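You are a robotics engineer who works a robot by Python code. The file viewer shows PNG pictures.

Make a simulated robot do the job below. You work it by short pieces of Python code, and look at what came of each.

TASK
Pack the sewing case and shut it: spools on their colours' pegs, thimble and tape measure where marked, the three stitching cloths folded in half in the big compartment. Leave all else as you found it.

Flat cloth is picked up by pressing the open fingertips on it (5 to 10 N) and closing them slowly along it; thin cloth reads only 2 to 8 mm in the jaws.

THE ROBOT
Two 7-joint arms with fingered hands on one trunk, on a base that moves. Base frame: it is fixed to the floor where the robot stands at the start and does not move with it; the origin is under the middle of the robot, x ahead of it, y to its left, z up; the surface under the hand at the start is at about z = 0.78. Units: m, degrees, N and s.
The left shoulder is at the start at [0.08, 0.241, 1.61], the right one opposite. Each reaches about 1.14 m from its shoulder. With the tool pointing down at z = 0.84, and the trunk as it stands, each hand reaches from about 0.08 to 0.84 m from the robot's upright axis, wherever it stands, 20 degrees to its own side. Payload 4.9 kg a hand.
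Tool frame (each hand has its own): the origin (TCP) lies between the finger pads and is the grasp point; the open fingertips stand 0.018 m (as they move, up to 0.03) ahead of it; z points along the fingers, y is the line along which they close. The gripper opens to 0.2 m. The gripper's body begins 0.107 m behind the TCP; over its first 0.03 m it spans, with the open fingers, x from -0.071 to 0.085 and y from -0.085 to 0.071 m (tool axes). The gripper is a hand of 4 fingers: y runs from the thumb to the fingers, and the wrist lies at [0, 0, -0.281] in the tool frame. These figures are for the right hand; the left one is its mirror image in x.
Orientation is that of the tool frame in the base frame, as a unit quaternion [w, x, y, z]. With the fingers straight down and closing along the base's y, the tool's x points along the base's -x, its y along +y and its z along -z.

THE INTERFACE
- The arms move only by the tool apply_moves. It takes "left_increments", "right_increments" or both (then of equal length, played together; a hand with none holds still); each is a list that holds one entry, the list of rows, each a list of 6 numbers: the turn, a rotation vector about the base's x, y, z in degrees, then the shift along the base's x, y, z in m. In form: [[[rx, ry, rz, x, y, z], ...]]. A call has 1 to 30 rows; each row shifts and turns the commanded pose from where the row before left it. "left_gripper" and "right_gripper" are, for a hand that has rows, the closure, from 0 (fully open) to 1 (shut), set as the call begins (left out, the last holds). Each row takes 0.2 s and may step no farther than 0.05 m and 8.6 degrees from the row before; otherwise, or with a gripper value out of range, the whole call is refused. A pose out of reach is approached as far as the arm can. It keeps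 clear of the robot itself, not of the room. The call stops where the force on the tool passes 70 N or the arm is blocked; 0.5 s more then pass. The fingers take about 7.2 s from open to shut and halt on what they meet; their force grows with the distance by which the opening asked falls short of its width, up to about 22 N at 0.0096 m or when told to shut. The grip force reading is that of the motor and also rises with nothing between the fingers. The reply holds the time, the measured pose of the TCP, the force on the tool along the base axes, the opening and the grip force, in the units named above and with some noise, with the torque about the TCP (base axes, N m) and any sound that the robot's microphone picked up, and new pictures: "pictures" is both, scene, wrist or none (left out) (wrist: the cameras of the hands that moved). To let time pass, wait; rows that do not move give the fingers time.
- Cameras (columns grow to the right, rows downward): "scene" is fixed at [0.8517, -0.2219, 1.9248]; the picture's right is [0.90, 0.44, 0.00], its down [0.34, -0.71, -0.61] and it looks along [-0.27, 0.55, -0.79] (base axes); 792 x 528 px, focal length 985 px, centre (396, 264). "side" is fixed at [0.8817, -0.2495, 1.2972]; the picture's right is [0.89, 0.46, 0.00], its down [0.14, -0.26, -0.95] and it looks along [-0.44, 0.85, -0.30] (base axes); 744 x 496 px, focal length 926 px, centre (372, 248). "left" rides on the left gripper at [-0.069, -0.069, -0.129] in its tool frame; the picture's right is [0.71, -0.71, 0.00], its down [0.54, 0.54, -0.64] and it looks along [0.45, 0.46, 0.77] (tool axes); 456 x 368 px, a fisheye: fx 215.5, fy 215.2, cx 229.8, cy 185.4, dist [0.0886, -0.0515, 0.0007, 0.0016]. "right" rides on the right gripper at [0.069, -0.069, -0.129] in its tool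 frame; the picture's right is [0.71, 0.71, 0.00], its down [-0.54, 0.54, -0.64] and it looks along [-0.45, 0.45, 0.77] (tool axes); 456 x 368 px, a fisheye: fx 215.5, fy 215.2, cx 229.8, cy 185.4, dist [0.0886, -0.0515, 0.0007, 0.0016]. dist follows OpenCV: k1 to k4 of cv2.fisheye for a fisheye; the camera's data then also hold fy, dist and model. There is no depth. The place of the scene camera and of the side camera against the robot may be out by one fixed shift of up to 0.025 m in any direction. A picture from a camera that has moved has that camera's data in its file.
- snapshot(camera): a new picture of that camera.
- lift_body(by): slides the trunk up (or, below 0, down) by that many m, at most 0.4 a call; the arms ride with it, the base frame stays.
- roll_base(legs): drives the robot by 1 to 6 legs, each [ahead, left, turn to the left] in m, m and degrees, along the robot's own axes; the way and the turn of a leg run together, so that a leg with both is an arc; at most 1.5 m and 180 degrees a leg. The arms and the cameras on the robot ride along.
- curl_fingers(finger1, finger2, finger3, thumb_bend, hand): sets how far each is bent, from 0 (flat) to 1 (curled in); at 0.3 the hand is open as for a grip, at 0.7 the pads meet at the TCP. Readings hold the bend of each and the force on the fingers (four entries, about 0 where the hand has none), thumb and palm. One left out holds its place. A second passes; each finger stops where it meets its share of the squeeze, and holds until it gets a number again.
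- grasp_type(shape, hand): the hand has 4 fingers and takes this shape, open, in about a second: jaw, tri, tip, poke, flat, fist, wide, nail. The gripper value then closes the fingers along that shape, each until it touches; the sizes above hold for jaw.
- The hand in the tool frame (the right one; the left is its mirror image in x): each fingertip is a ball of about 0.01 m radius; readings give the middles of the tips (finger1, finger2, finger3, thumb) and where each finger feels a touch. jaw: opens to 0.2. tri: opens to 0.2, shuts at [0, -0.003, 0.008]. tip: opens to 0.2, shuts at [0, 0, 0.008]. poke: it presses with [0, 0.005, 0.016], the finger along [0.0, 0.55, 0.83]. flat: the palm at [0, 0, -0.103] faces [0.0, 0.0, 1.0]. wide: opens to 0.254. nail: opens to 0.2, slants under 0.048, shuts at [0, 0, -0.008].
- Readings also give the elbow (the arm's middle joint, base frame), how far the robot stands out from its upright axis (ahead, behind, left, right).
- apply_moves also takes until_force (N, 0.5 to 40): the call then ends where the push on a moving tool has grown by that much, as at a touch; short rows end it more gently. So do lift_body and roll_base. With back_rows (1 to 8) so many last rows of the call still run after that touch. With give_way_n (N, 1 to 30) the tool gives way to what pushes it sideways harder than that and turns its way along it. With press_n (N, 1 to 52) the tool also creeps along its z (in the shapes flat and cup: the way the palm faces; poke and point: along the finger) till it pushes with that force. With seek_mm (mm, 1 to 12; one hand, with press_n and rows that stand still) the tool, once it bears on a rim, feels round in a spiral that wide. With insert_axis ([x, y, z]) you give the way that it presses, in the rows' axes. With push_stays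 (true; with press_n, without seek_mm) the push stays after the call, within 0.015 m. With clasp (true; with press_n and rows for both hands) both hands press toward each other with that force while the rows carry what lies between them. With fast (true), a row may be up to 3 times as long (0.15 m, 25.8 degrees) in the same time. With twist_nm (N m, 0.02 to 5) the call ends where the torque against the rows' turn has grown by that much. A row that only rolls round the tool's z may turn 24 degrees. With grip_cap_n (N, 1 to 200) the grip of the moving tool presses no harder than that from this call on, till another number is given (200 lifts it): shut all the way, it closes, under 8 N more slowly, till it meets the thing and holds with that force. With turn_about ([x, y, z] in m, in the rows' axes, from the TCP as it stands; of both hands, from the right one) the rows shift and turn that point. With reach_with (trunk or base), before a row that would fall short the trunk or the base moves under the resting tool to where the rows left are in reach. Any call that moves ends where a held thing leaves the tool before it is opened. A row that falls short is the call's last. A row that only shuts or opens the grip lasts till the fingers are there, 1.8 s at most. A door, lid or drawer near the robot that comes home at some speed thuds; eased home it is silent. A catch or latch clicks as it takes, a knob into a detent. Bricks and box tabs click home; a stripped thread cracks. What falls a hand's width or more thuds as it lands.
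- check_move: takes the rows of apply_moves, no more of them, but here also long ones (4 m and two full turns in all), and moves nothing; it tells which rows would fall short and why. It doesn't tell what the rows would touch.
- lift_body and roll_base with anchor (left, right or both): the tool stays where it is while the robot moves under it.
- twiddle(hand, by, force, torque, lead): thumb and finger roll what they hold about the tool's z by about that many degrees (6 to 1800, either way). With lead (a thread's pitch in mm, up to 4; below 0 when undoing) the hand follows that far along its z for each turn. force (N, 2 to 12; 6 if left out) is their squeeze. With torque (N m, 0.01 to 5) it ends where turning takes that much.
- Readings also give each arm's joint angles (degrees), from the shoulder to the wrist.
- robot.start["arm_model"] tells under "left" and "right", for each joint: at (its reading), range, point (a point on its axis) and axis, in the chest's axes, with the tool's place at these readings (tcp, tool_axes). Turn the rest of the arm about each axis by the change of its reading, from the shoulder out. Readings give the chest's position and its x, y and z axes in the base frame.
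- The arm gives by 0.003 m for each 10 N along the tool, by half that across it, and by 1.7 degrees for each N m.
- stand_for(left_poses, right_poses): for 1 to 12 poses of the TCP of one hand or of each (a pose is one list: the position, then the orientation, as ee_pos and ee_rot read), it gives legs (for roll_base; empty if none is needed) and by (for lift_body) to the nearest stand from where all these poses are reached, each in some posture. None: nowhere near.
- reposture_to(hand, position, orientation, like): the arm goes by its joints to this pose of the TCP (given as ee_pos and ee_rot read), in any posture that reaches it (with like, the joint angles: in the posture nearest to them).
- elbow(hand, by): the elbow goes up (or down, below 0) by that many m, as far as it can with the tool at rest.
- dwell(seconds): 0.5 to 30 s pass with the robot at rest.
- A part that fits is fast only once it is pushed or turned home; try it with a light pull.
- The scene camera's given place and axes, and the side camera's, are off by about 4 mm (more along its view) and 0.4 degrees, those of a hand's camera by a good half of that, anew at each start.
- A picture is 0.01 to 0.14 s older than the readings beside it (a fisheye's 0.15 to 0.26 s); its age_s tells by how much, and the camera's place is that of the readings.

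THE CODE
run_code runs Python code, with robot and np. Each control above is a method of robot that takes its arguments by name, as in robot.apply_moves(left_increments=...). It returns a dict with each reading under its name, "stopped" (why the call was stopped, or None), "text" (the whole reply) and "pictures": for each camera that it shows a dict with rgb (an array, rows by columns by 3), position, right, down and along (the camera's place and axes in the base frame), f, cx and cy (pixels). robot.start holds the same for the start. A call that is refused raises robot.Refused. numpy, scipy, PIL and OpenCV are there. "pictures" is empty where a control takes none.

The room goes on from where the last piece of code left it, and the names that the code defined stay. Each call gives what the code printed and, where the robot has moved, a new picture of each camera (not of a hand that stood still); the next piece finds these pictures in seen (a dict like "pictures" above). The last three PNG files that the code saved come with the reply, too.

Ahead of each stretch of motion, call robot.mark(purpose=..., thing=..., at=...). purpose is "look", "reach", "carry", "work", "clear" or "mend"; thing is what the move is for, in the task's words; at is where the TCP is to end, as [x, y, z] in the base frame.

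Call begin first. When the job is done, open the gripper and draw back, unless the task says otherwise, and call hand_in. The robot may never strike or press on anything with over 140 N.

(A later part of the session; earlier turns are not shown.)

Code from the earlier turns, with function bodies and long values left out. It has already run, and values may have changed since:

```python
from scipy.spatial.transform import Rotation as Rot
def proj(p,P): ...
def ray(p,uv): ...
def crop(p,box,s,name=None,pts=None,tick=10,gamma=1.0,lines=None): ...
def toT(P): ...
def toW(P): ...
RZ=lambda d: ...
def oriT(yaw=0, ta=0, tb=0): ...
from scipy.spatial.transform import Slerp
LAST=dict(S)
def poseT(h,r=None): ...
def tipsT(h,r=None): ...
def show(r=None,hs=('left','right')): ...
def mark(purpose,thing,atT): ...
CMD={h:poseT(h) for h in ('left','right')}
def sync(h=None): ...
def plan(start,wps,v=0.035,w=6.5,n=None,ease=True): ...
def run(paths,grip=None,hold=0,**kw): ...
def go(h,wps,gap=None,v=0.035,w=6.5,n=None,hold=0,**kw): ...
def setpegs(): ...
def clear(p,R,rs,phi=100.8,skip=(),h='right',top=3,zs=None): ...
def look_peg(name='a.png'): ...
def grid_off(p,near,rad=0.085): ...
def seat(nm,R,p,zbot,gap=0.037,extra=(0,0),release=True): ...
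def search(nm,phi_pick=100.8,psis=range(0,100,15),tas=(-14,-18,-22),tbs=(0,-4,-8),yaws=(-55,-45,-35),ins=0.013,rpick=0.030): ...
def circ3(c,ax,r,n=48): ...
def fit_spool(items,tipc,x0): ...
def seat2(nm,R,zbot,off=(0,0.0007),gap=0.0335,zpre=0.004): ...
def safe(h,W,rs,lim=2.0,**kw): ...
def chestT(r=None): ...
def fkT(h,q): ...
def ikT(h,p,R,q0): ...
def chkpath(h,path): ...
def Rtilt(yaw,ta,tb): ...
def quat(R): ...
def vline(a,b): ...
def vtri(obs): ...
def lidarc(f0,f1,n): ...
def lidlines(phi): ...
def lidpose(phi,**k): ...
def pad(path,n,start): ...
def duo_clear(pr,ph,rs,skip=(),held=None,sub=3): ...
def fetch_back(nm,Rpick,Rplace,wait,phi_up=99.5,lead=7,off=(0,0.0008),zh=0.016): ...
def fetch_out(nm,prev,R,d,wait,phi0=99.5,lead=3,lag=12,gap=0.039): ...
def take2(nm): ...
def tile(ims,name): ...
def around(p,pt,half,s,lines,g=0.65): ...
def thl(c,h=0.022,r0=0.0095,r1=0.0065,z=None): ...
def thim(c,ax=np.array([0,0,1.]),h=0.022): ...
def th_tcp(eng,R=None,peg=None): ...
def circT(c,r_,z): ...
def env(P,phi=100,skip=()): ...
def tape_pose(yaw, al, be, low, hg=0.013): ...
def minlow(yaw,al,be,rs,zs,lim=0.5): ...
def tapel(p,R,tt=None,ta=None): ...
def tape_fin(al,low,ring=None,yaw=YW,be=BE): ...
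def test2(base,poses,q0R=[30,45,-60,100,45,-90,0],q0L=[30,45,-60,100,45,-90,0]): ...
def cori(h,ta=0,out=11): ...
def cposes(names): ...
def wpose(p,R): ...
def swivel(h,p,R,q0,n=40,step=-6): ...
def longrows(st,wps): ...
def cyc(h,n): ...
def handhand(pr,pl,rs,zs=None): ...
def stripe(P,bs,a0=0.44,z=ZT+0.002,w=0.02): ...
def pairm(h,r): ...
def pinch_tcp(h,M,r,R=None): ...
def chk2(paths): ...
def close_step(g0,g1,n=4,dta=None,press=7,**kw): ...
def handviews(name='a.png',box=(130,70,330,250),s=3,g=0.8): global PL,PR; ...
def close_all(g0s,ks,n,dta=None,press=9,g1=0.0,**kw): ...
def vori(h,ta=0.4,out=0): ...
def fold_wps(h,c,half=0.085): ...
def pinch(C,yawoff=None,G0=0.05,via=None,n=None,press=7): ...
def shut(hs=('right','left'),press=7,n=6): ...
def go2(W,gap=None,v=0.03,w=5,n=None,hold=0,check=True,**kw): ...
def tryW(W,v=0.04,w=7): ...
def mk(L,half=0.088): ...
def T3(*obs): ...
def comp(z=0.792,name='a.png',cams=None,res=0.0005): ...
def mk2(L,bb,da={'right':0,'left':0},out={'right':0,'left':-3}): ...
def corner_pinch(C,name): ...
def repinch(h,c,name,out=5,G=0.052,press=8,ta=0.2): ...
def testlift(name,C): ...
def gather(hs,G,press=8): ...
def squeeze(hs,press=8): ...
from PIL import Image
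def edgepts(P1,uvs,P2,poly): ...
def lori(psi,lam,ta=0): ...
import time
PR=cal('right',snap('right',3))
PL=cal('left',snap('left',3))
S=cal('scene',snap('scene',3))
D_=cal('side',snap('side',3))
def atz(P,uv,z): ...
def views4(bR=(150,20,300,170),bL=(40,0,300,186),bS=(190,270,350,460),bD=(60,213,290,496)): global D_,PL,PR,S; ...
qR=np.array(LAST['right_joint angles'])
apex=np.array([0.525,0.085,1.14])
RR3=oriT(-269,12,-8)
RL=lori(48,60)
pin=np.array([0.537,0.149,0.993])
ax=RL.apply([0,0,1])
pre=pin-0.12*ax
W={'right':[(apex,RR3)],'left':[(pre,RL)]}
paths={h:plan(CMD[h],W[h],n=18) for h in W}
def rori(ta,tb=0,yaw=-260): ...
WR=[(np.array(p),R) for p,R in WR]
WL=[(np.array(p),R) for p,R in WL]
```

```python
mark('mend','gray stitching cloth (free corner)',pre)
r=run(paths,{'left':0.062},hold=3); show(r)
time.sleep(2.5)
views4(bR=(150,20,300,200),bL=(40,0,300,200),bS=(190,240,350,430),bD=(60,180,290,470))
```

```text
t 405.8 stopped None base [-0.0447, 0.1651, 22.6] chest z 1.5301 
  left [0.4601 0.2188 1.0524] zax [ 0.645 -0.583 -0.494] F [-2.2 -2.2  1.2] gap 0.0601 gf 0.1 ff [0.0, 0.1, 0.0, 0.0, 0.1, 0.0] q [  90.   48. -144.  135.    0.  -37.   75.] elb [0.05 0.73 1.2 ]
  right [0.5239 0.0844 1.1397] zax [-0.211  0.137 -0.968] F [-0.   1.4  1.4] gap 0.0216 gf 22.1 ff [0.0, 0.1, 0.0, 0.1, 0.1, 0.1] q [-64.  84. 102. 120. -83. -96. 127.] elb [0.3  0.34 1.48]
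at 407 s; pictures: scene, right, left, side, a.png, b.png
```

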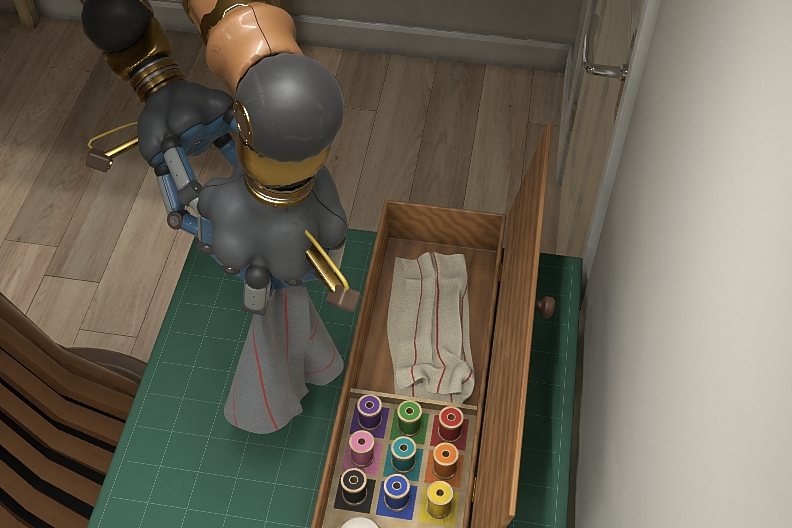

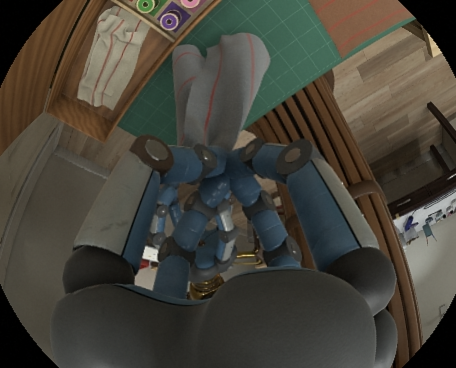

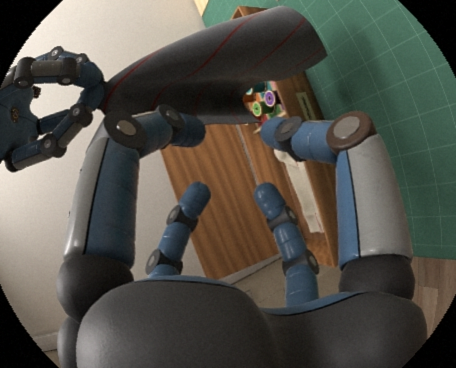

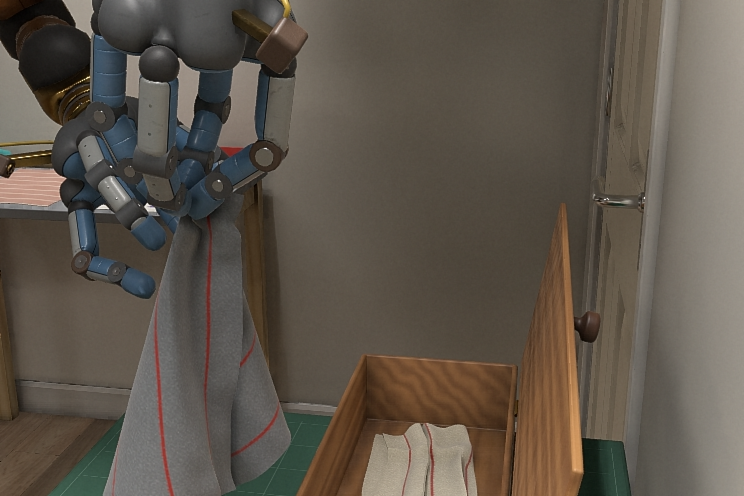

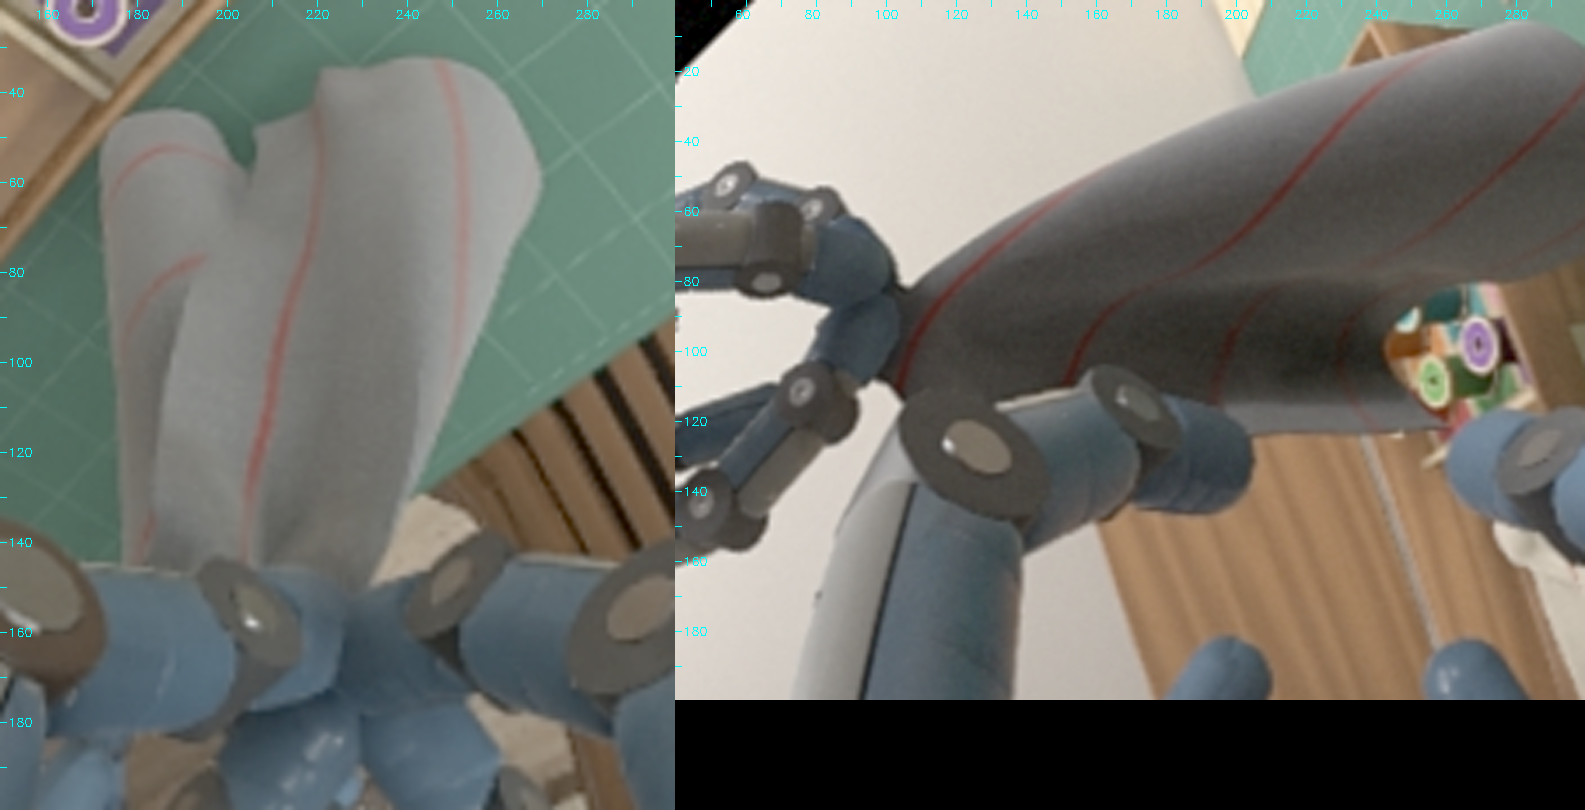

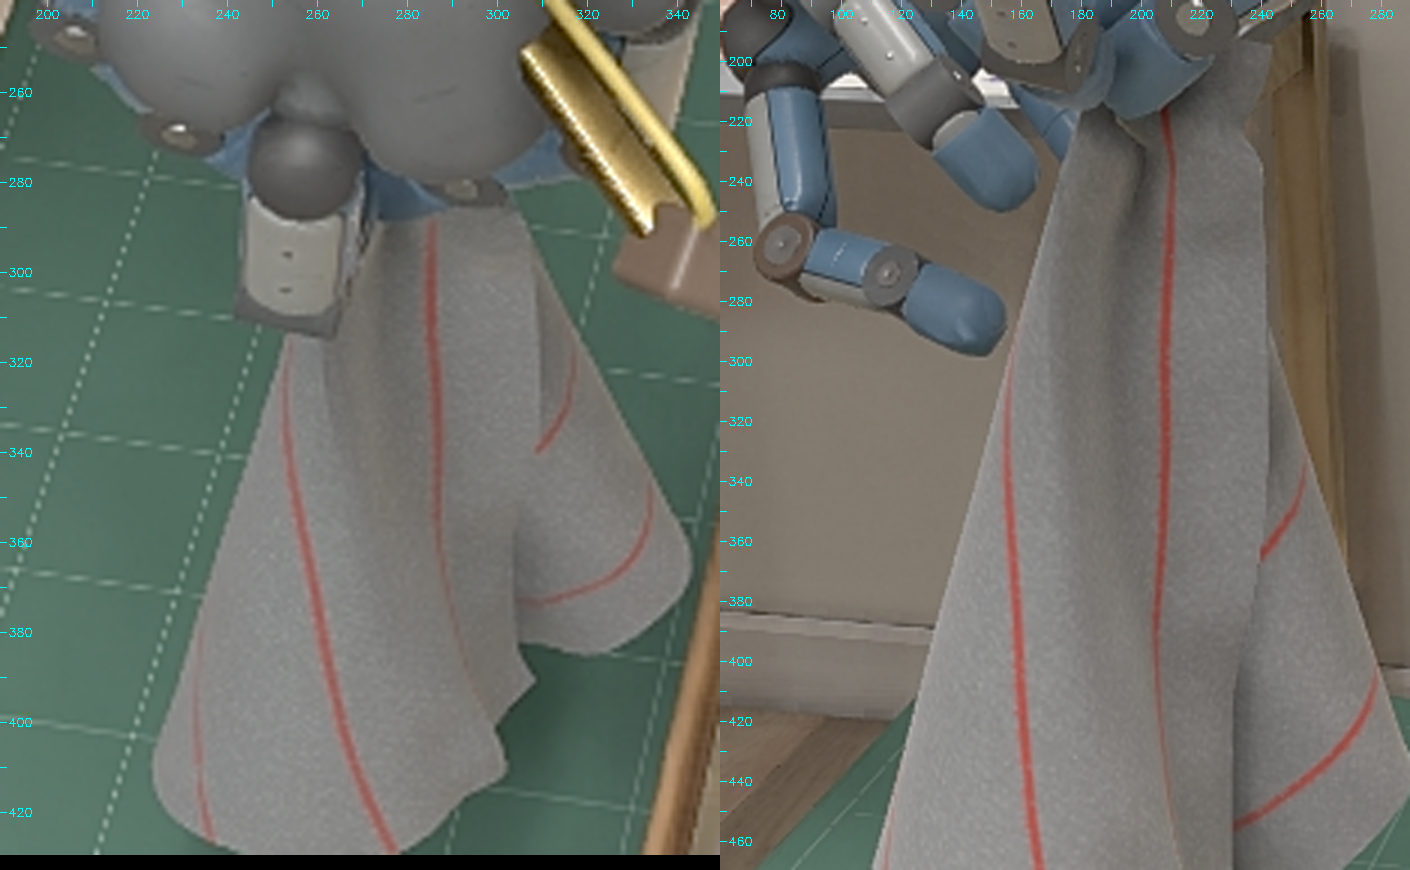

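```python
old=np.array([[0.4228,0.063,0.9452],[0.4248,0.0711,0.9657],[0.4341,0.0743,1.0174],[0.4435,0.0825,1.066],[0.4345,0.089,0.94],[0.4425,0.1088,0.9331],[0.4502,0.1301,0.9243],[0.4393,0.0936,0.9635],[0.4464,0.1151,0.9549],[0.4733,0.1407,0.8983]])
pR=poseT('right')[0]
new=pR+RZ(-108).apply(old-[0.5002,0.0955,1.1149])
print(np.round(new,4)); print(np.round(proj(PL,toW(new)),1))
crop(PL,(140,70,300,150),9,'a.png',pts=toW(new),gamma=0.5)
print('fold bottom',); T3((S,(343,365)),(D_,(290,440)))
for uv in [(261.5,122),(238,122.5)]:
    d=ray(PL,uv); o=PL['position']; 
    for t in (0.22,0.24,0.26): 
        X=toT(o+d*t); print(uv,np.round(X,4),round(np.linalg.norm(X-pR),4))
print(np.linalg.norm(old-[0.5002,0.0955,1.1149],axis=1))
```

```text
[[0.5169 0.1681 0.97  ]
 [0.5239 0.1637 0.9905]
 [0.5241 0.1538 1.0422]
 [0.529  0.1424 1.0908]
 [0.538  0.1489 0.9648]
 [0.5543 0.1352 0.9579]
 [0.5722 0.1213 0.9491]
 [0.5409 0.1429 0.9883]
 [0.5591 0.1295 0.9797]
 [0.5752 0.096  0.9231]]
[[261.2 118. ]
 [242.5 119.8]
 [197.8 120.9]
 [149.7 123.3]
 [251.2 109.6]
 [246.5 104.5]
 [243.  100.2]
 [232.6 109.1]
 [229.8 104.6]
 [251.   84.3]]
fold bottom
[0.5906 0.1136 0.9374] [[-0.  0.]
 [ 0. -0.]]
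(261.5, 122) [0.4887 0.1796 0.9918] 0.1794
(261.5, 122) [0.5047 0.1758 0.9803] 0.1847
(261.5, 122) [0.5206 0.1719 0.9689] 0.1919
(238, 122.5) [0.4993 0.1722 1.0113] 0.1575
(238, 122.5) [0.5163 0.1677 1.0017] 0.1614
(238, 122.5) [0.5332 0.1632 0.992 ] 0.1676
[0.1893 0.1689 0.1197 0.076  0.1869 0.1912 0.2001 0.1632 0.1699 0.2229]
at 407 s; pictures: a.png
```

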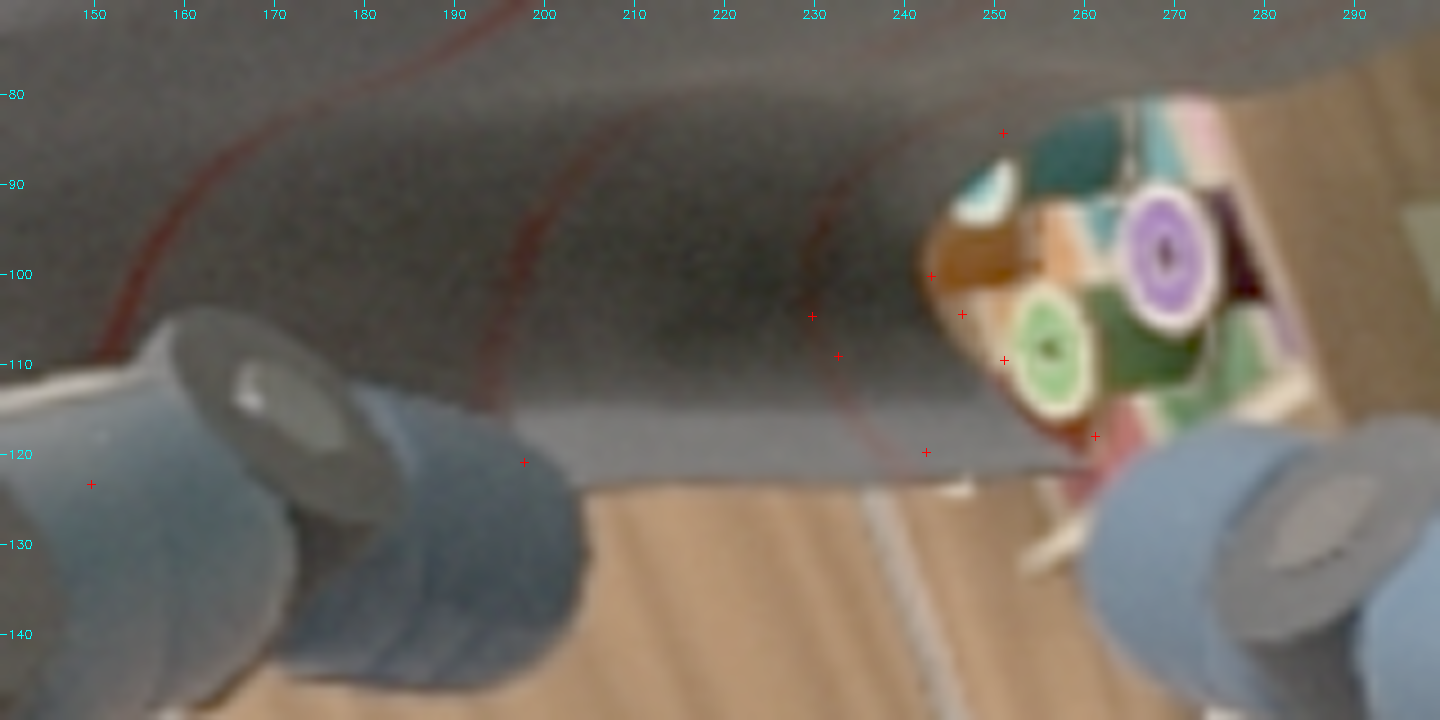

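```python
sync()
pin=np.array([0.539,0.148,0.994])-0.003*ax
mark('mend','gray stitching cloth (free corner)',pin)
r=go('left',[(pin,RL)],n=8,hold=1)
print(np.round(tipsT('left'),4))
time.sleep(1)
views4(bR=(150,20,300,200),bL=(110,60,330,240),bS=(190,240,350,430),bD=(90,200,320,490))
```

```text
t 409.1 stopped None base [-0.0447, 0.1651, 22.6] chest z 1.5301 
  left [0.5375 0.1489 0.9945] zax [ 0.644 -0.579 -0.499] F [-1.8 -1.2  1.8] gap 0.0601 gf 0.1 ff [0.0, 0.0, 0.0, 0.1, 0.1, 0.0] q [  78.   35. -133.  120.    2.  -36.   71.] elb [0.11 0.65 1.15]
   err [ 0.4 -0.8 -1. ]
[[0.5341 0.1129 1.0156]
 [0.5718 0.1551 1.0148]
 [0.5514 0.1749 0.9655]
 [0.5131 0.1331 0.9661]]
at 412 s; pictures: scene, left, side, a.png, b.png
```

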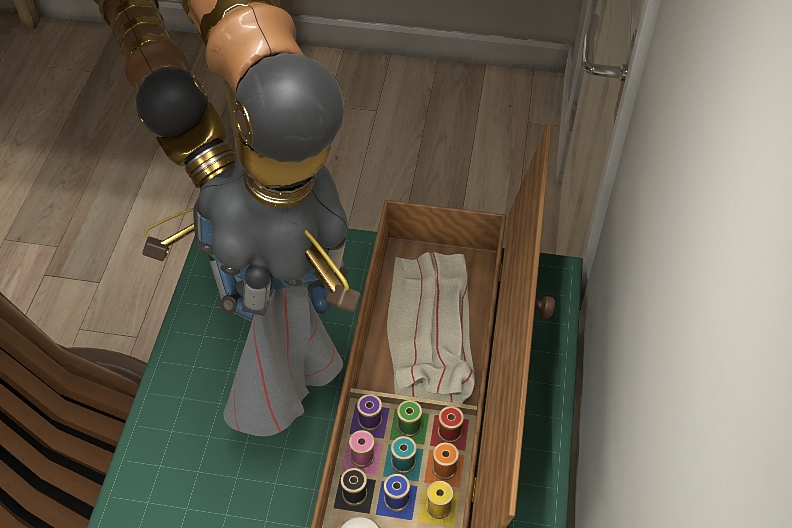

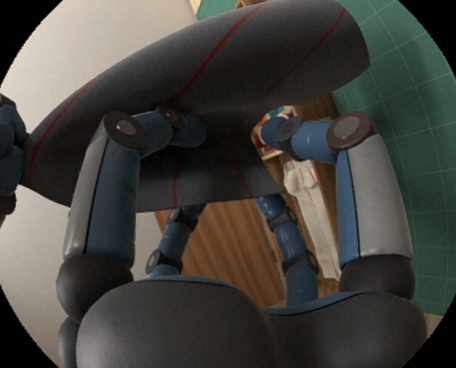

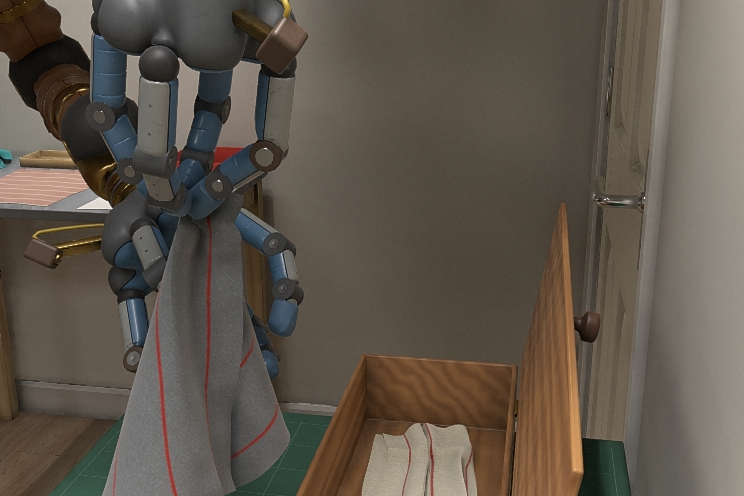

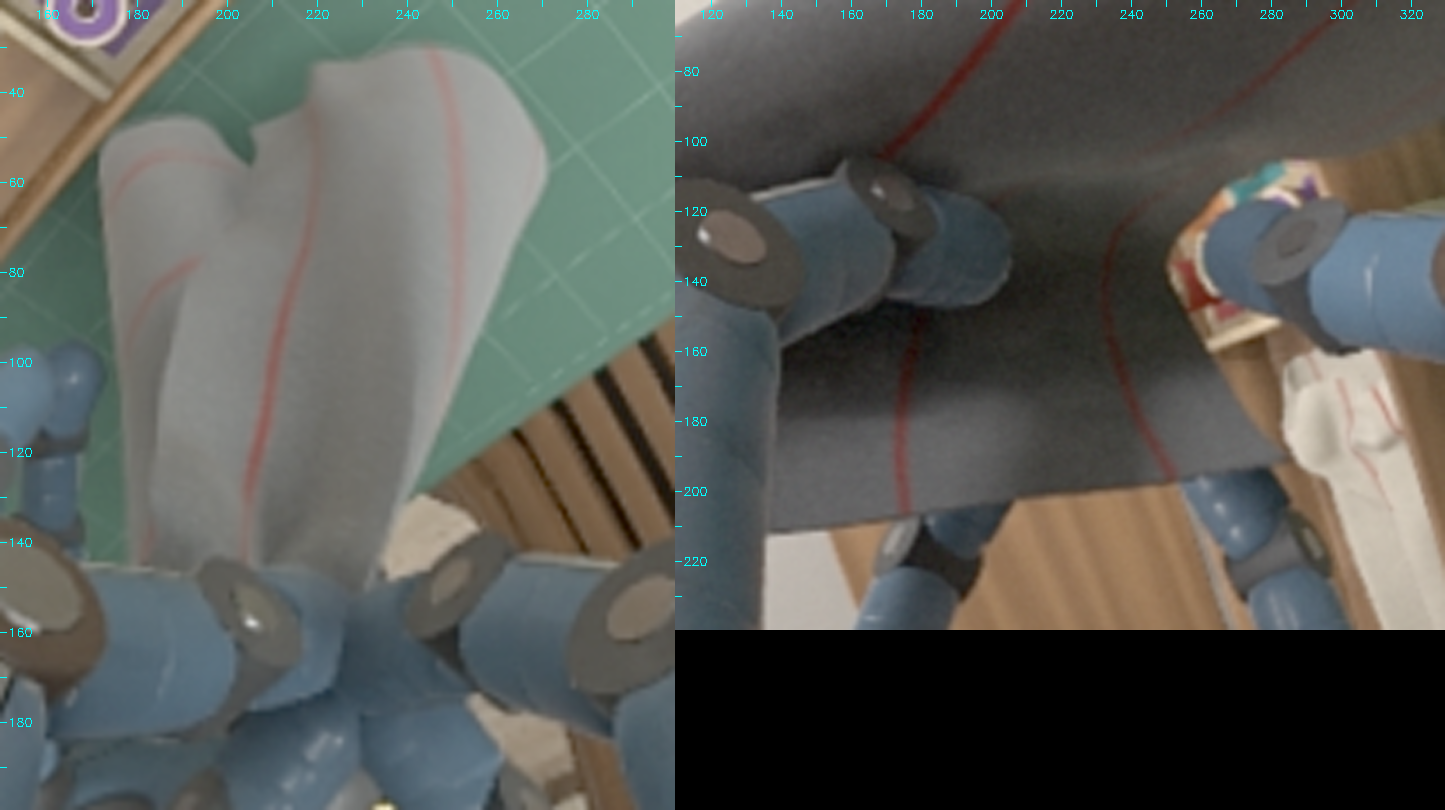

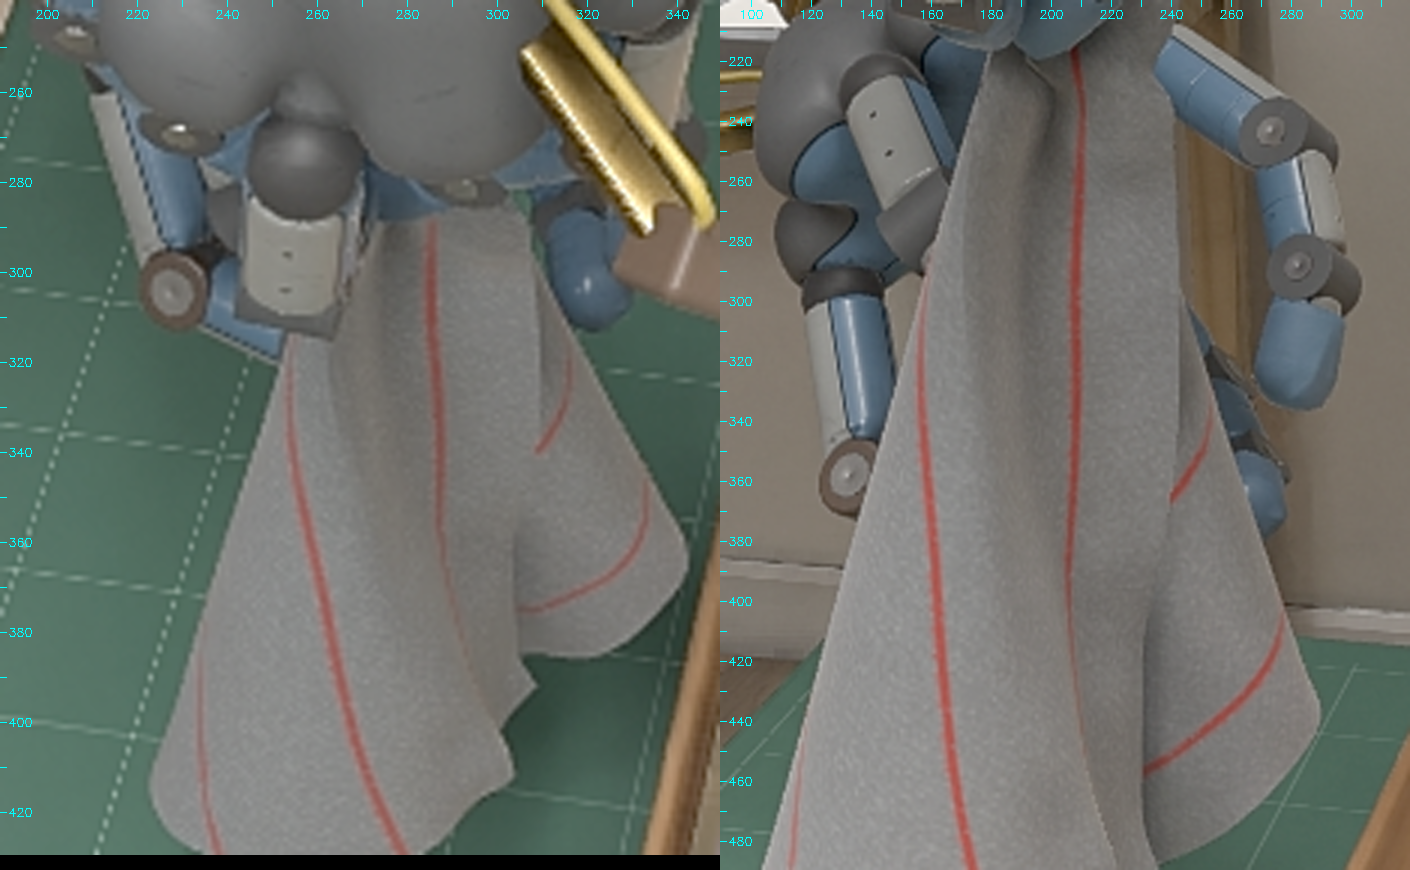

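```python
sync()
p0,R0=CMD['left']
mark('mend','gray stitching cloth (pinch the corner)',p0+[-0.002,0.002,-0.007])
r=run({'left':[(p0+np.array([-0.002,0.002,-0.007])*k,R0) for k in (0.4,0.8,1)]},{'left':0.0},hold=10,grip_cap_n=200); show(r); print(r['left_fingertips'])
views4(bR=(150,20,300,200),bL=(110,60,330,240),bS=(190,240,350,430),bD=(90,200,320,490))
```

```text
t 414.8 stopped None base [-0.0447, 0.1651, 22.6] chest z 1.5301 
  left [0.5351 0.151  0.9881] zax [ 0.644 -0.579 -0.499] F [-2.6 -1.8  1.2] gap 0.0 gf 22.2 ff [0.1, 0.0, 0.0, 0.0, 0.0, 0.0] q [  78.   35. -134.  119.    2.  -36.   71.] elb [0.11 0.65 1.15]
  right [0.5243 0.0845 1.1401] zax [-0.211  0.137 -0.968] F [0.9 1.2 1.7] gap 0.0216 gf 22.1 ff [0.0, 0.1, 0.0, 0.0, 0.0, 0.0] q [-64.  84. 102. 120. -83. -96. 127.] elb [0.3  0.34 1.48]
[[-0.0111, 0.0004, 0.0114], [0.0006, 0.0103, 0.0089], [0.013, 0.0038, 0.0101], [0.0003, -0.0082, 0.0086]]
at 418 s; pictures: scene, left, side, a.png, b.png
```

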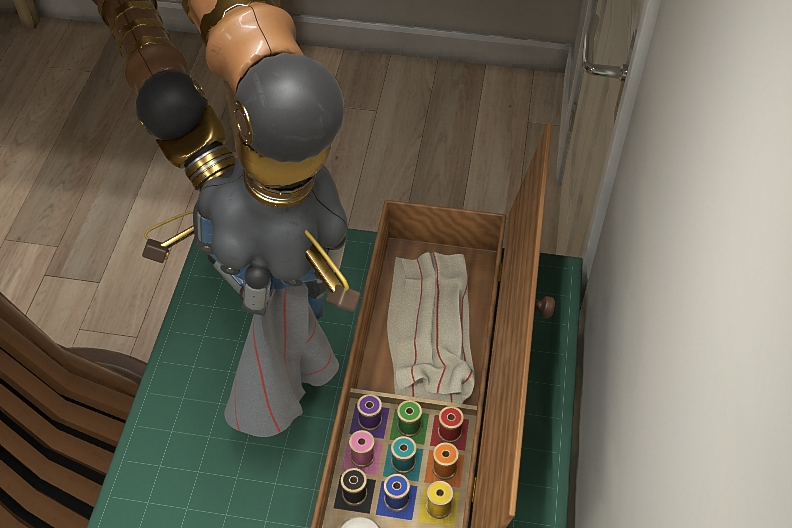

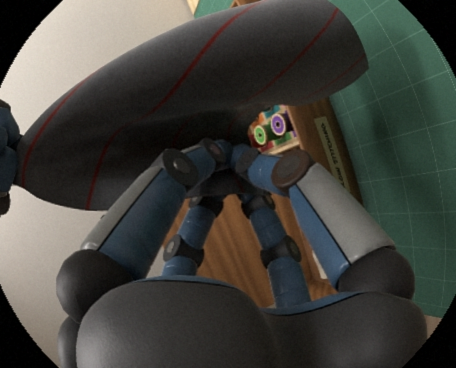

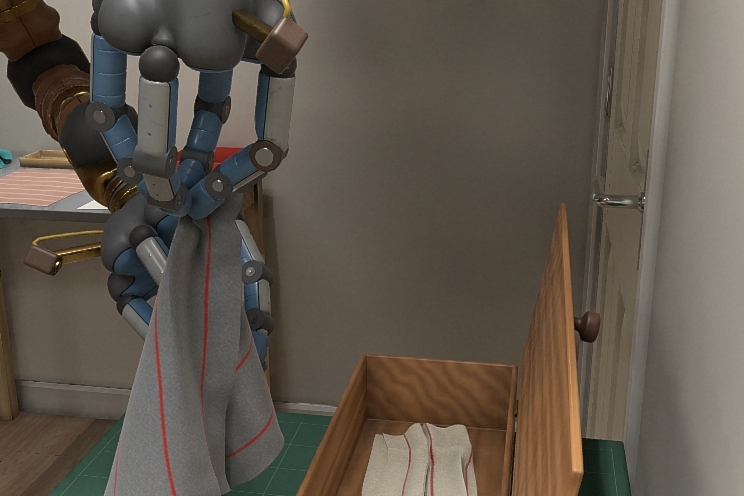

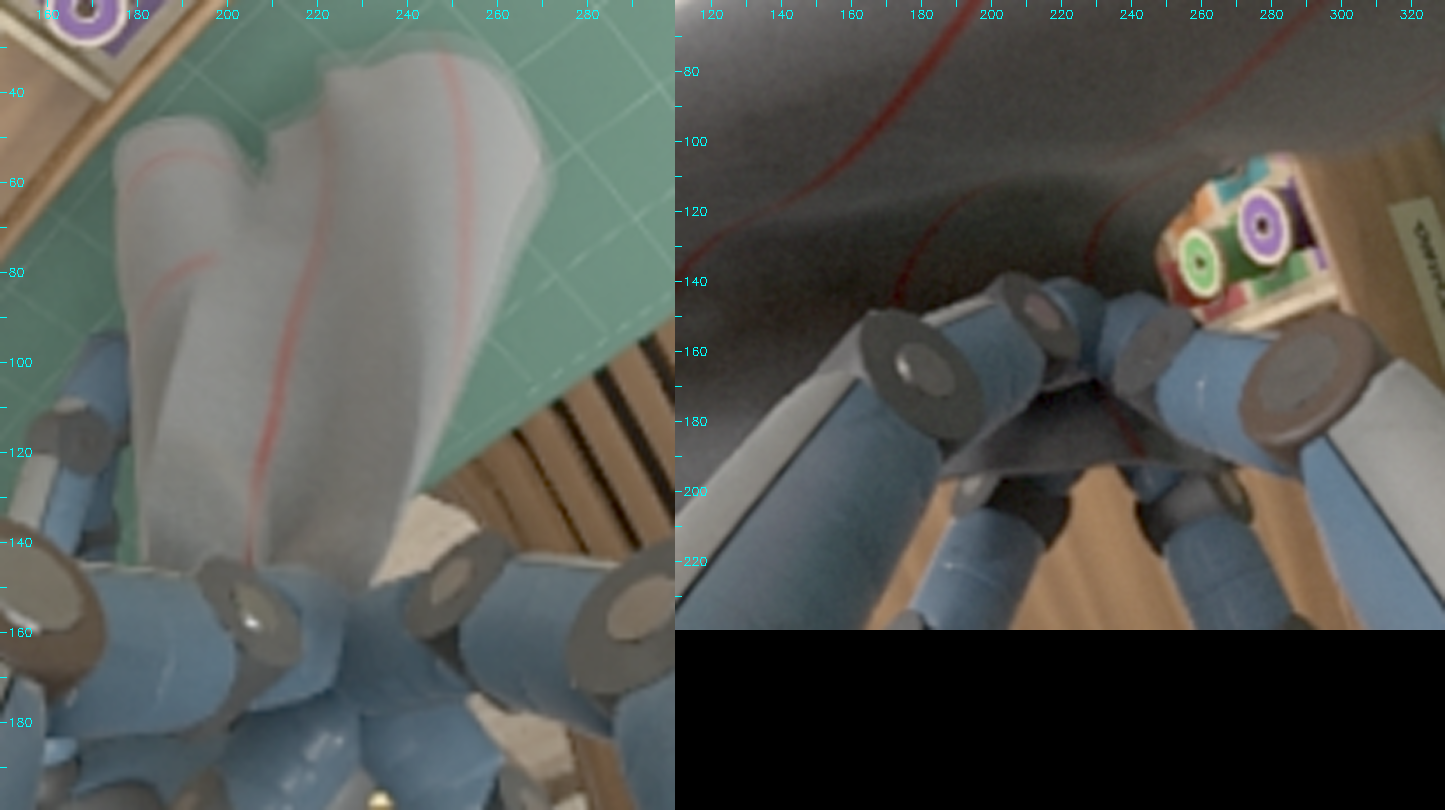

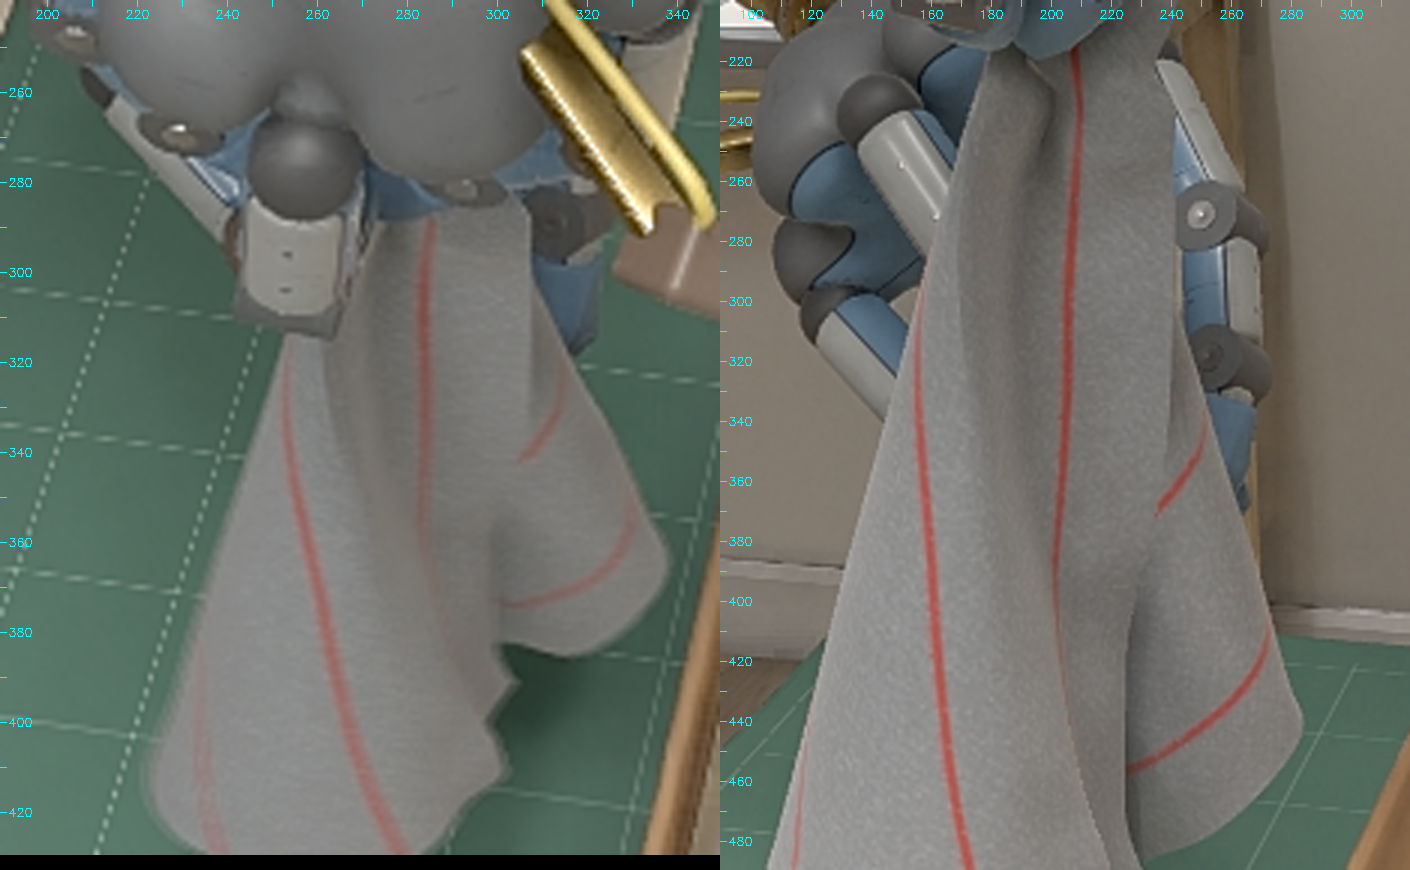

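```python
sync()
pr0,Rr0=CMD['right']; pl0,Rl0=CMD['left']; rel0=pl0-pr0; print(rel0,np.linalg.norm(rel0))
th0=np.degrees(np.arctan2(rel0[1],-rel0[2])); pr1=np.array([0.57,0.18,1.135])
WR=[];WL=[]
for s in np.linspace(0,1,7)[1:]:
    pr=pr0+(pr1-pr0)*np.array([s**2,s,s]); th=np.radians(th0+(95-th0)*s); rad=0.164
    WR.append((pr,oriT(-269+7*s,12-18*s,-8+4*s)))
    WL.append((pr+[rel0[0]*(1-s),rad*np.sin(th),-rad*np.cos(th)],RZ(48*(1-s))*cori('left',-6*s,60-54*s)))
n=20; paths={'right':plan(CMD['right'],WR,n=n),'left':plan(CMD['left'],WL,n=n)}
# same timing for both
def paired(WR,WL,n):
    out={}
    wt=np.ones(n); wt[0]=0.4; wt[1]=0.8; wt[-1]=0.35; wt[-2]=0.7
    A=[CMD['right']]+list(WR); B=[CMD['left']]+list(WL)
    c=[0]
    for i in range(1,len(A)):
        c.append(c[-1]+max(np.linalg.norm(np.array(X[i][0])-X[i-1][0])/0.03 for X in (A,B))+max(np.degrees((X[i][1]*X[i-1][1].inv()).magnitude())/12 for X in (A,B))+1e-6)
    t=np.cumsum(wt)/wt.sum()*c[-1]; t[-1]=c[-1]
    from scipy.interpolate import PchipInterpolator as PI
    for h,X in (('right',A),('left',B)):
        P=PI(c,np.array([x[0] for x in X]))(t); R=Slerp(c,Rot.concatenate([x[1] for x in X]))(np.clip(t,0,c[-1]))
        out[h]=[(P[i],R[i]) for i in range(n)]
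    return out
paths=paired(WR,WL,20)
print(np.round([np.linalg.norm(a[0]-b[0]) for a,b in zip(paths['right'],paths['left'])],3))
print(handhand(paths['right'],paths['left'],[0.012]*4),chk2(paths))
```

```text
[ 0.0108  0.0665 -0.152 ] 0.16626388663807895
[0.166 0.165 0.165 0.164 0.164 0.164 0.164 0.164 0.164 0.164 0.164 0.164 0.164 0.164 0.164 0.164 0.164 0.164 0.164 0.164]
49.4 every row is in reach
at 418 s; pictures: scene, side
```

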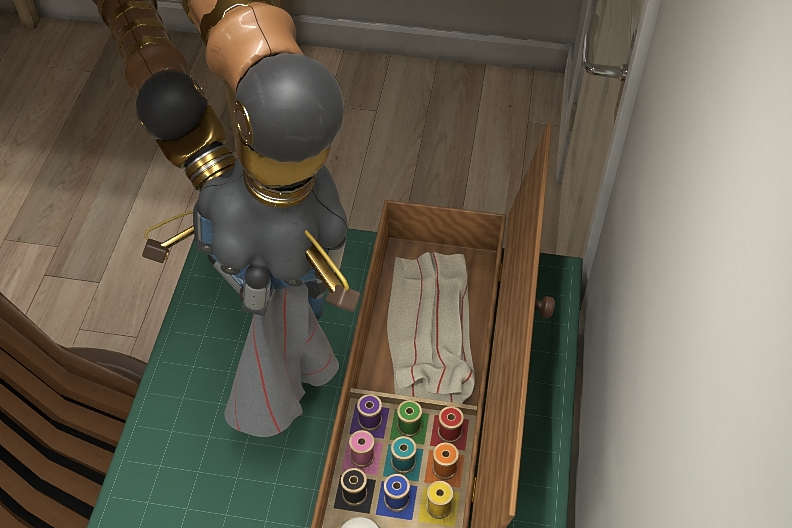

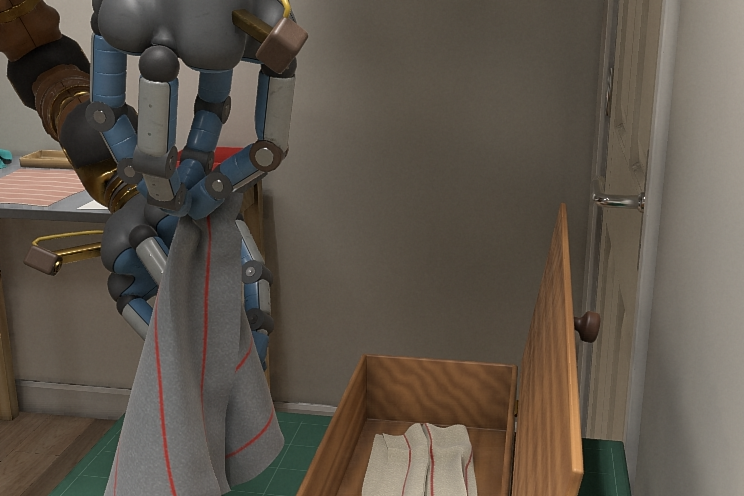

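```python
mark('carry','gray stitching cloth',pr1)
r=run(paths,hold=2); show(r)
time.sleep(2)
views4(bR=(100,0,330,200),bL=(60,0,330,220),bS=(230,150,400,430),bD=(120,130,400,496))
```

```text
t 423.0 stopped None base [-0.0447, 0.1651, 22.6] chest z 1.5285 
  left [0.5706 0.3435 1.1492] zax [ 0.106 -0.101 -0.989] F [-0.2  0.3  0.3] gap 0.0 gf 22.1 ff [0.1, 0.0, 0.1, 0.0, 0.0, 0.0] q [  41.  102. -113.  122.   84.  -57.   30.] elb [0.39 0.71 1.61]
  right [0.5699 0.1794 1.1342] zax [ 0.106  0.075 -0.991] F [-1.7 -0.5 -2.1] gap 0.0216 gf 21.6 ff [0.0, 0.0, 0.0, 0.0, 0.1, 0.0] q [-79.  82. 101. 121. -70. -83. 133.] elb [0.19 0.38 1.46]
at 425 s; pictures: scene, right, left, side, a.png, b.png
```

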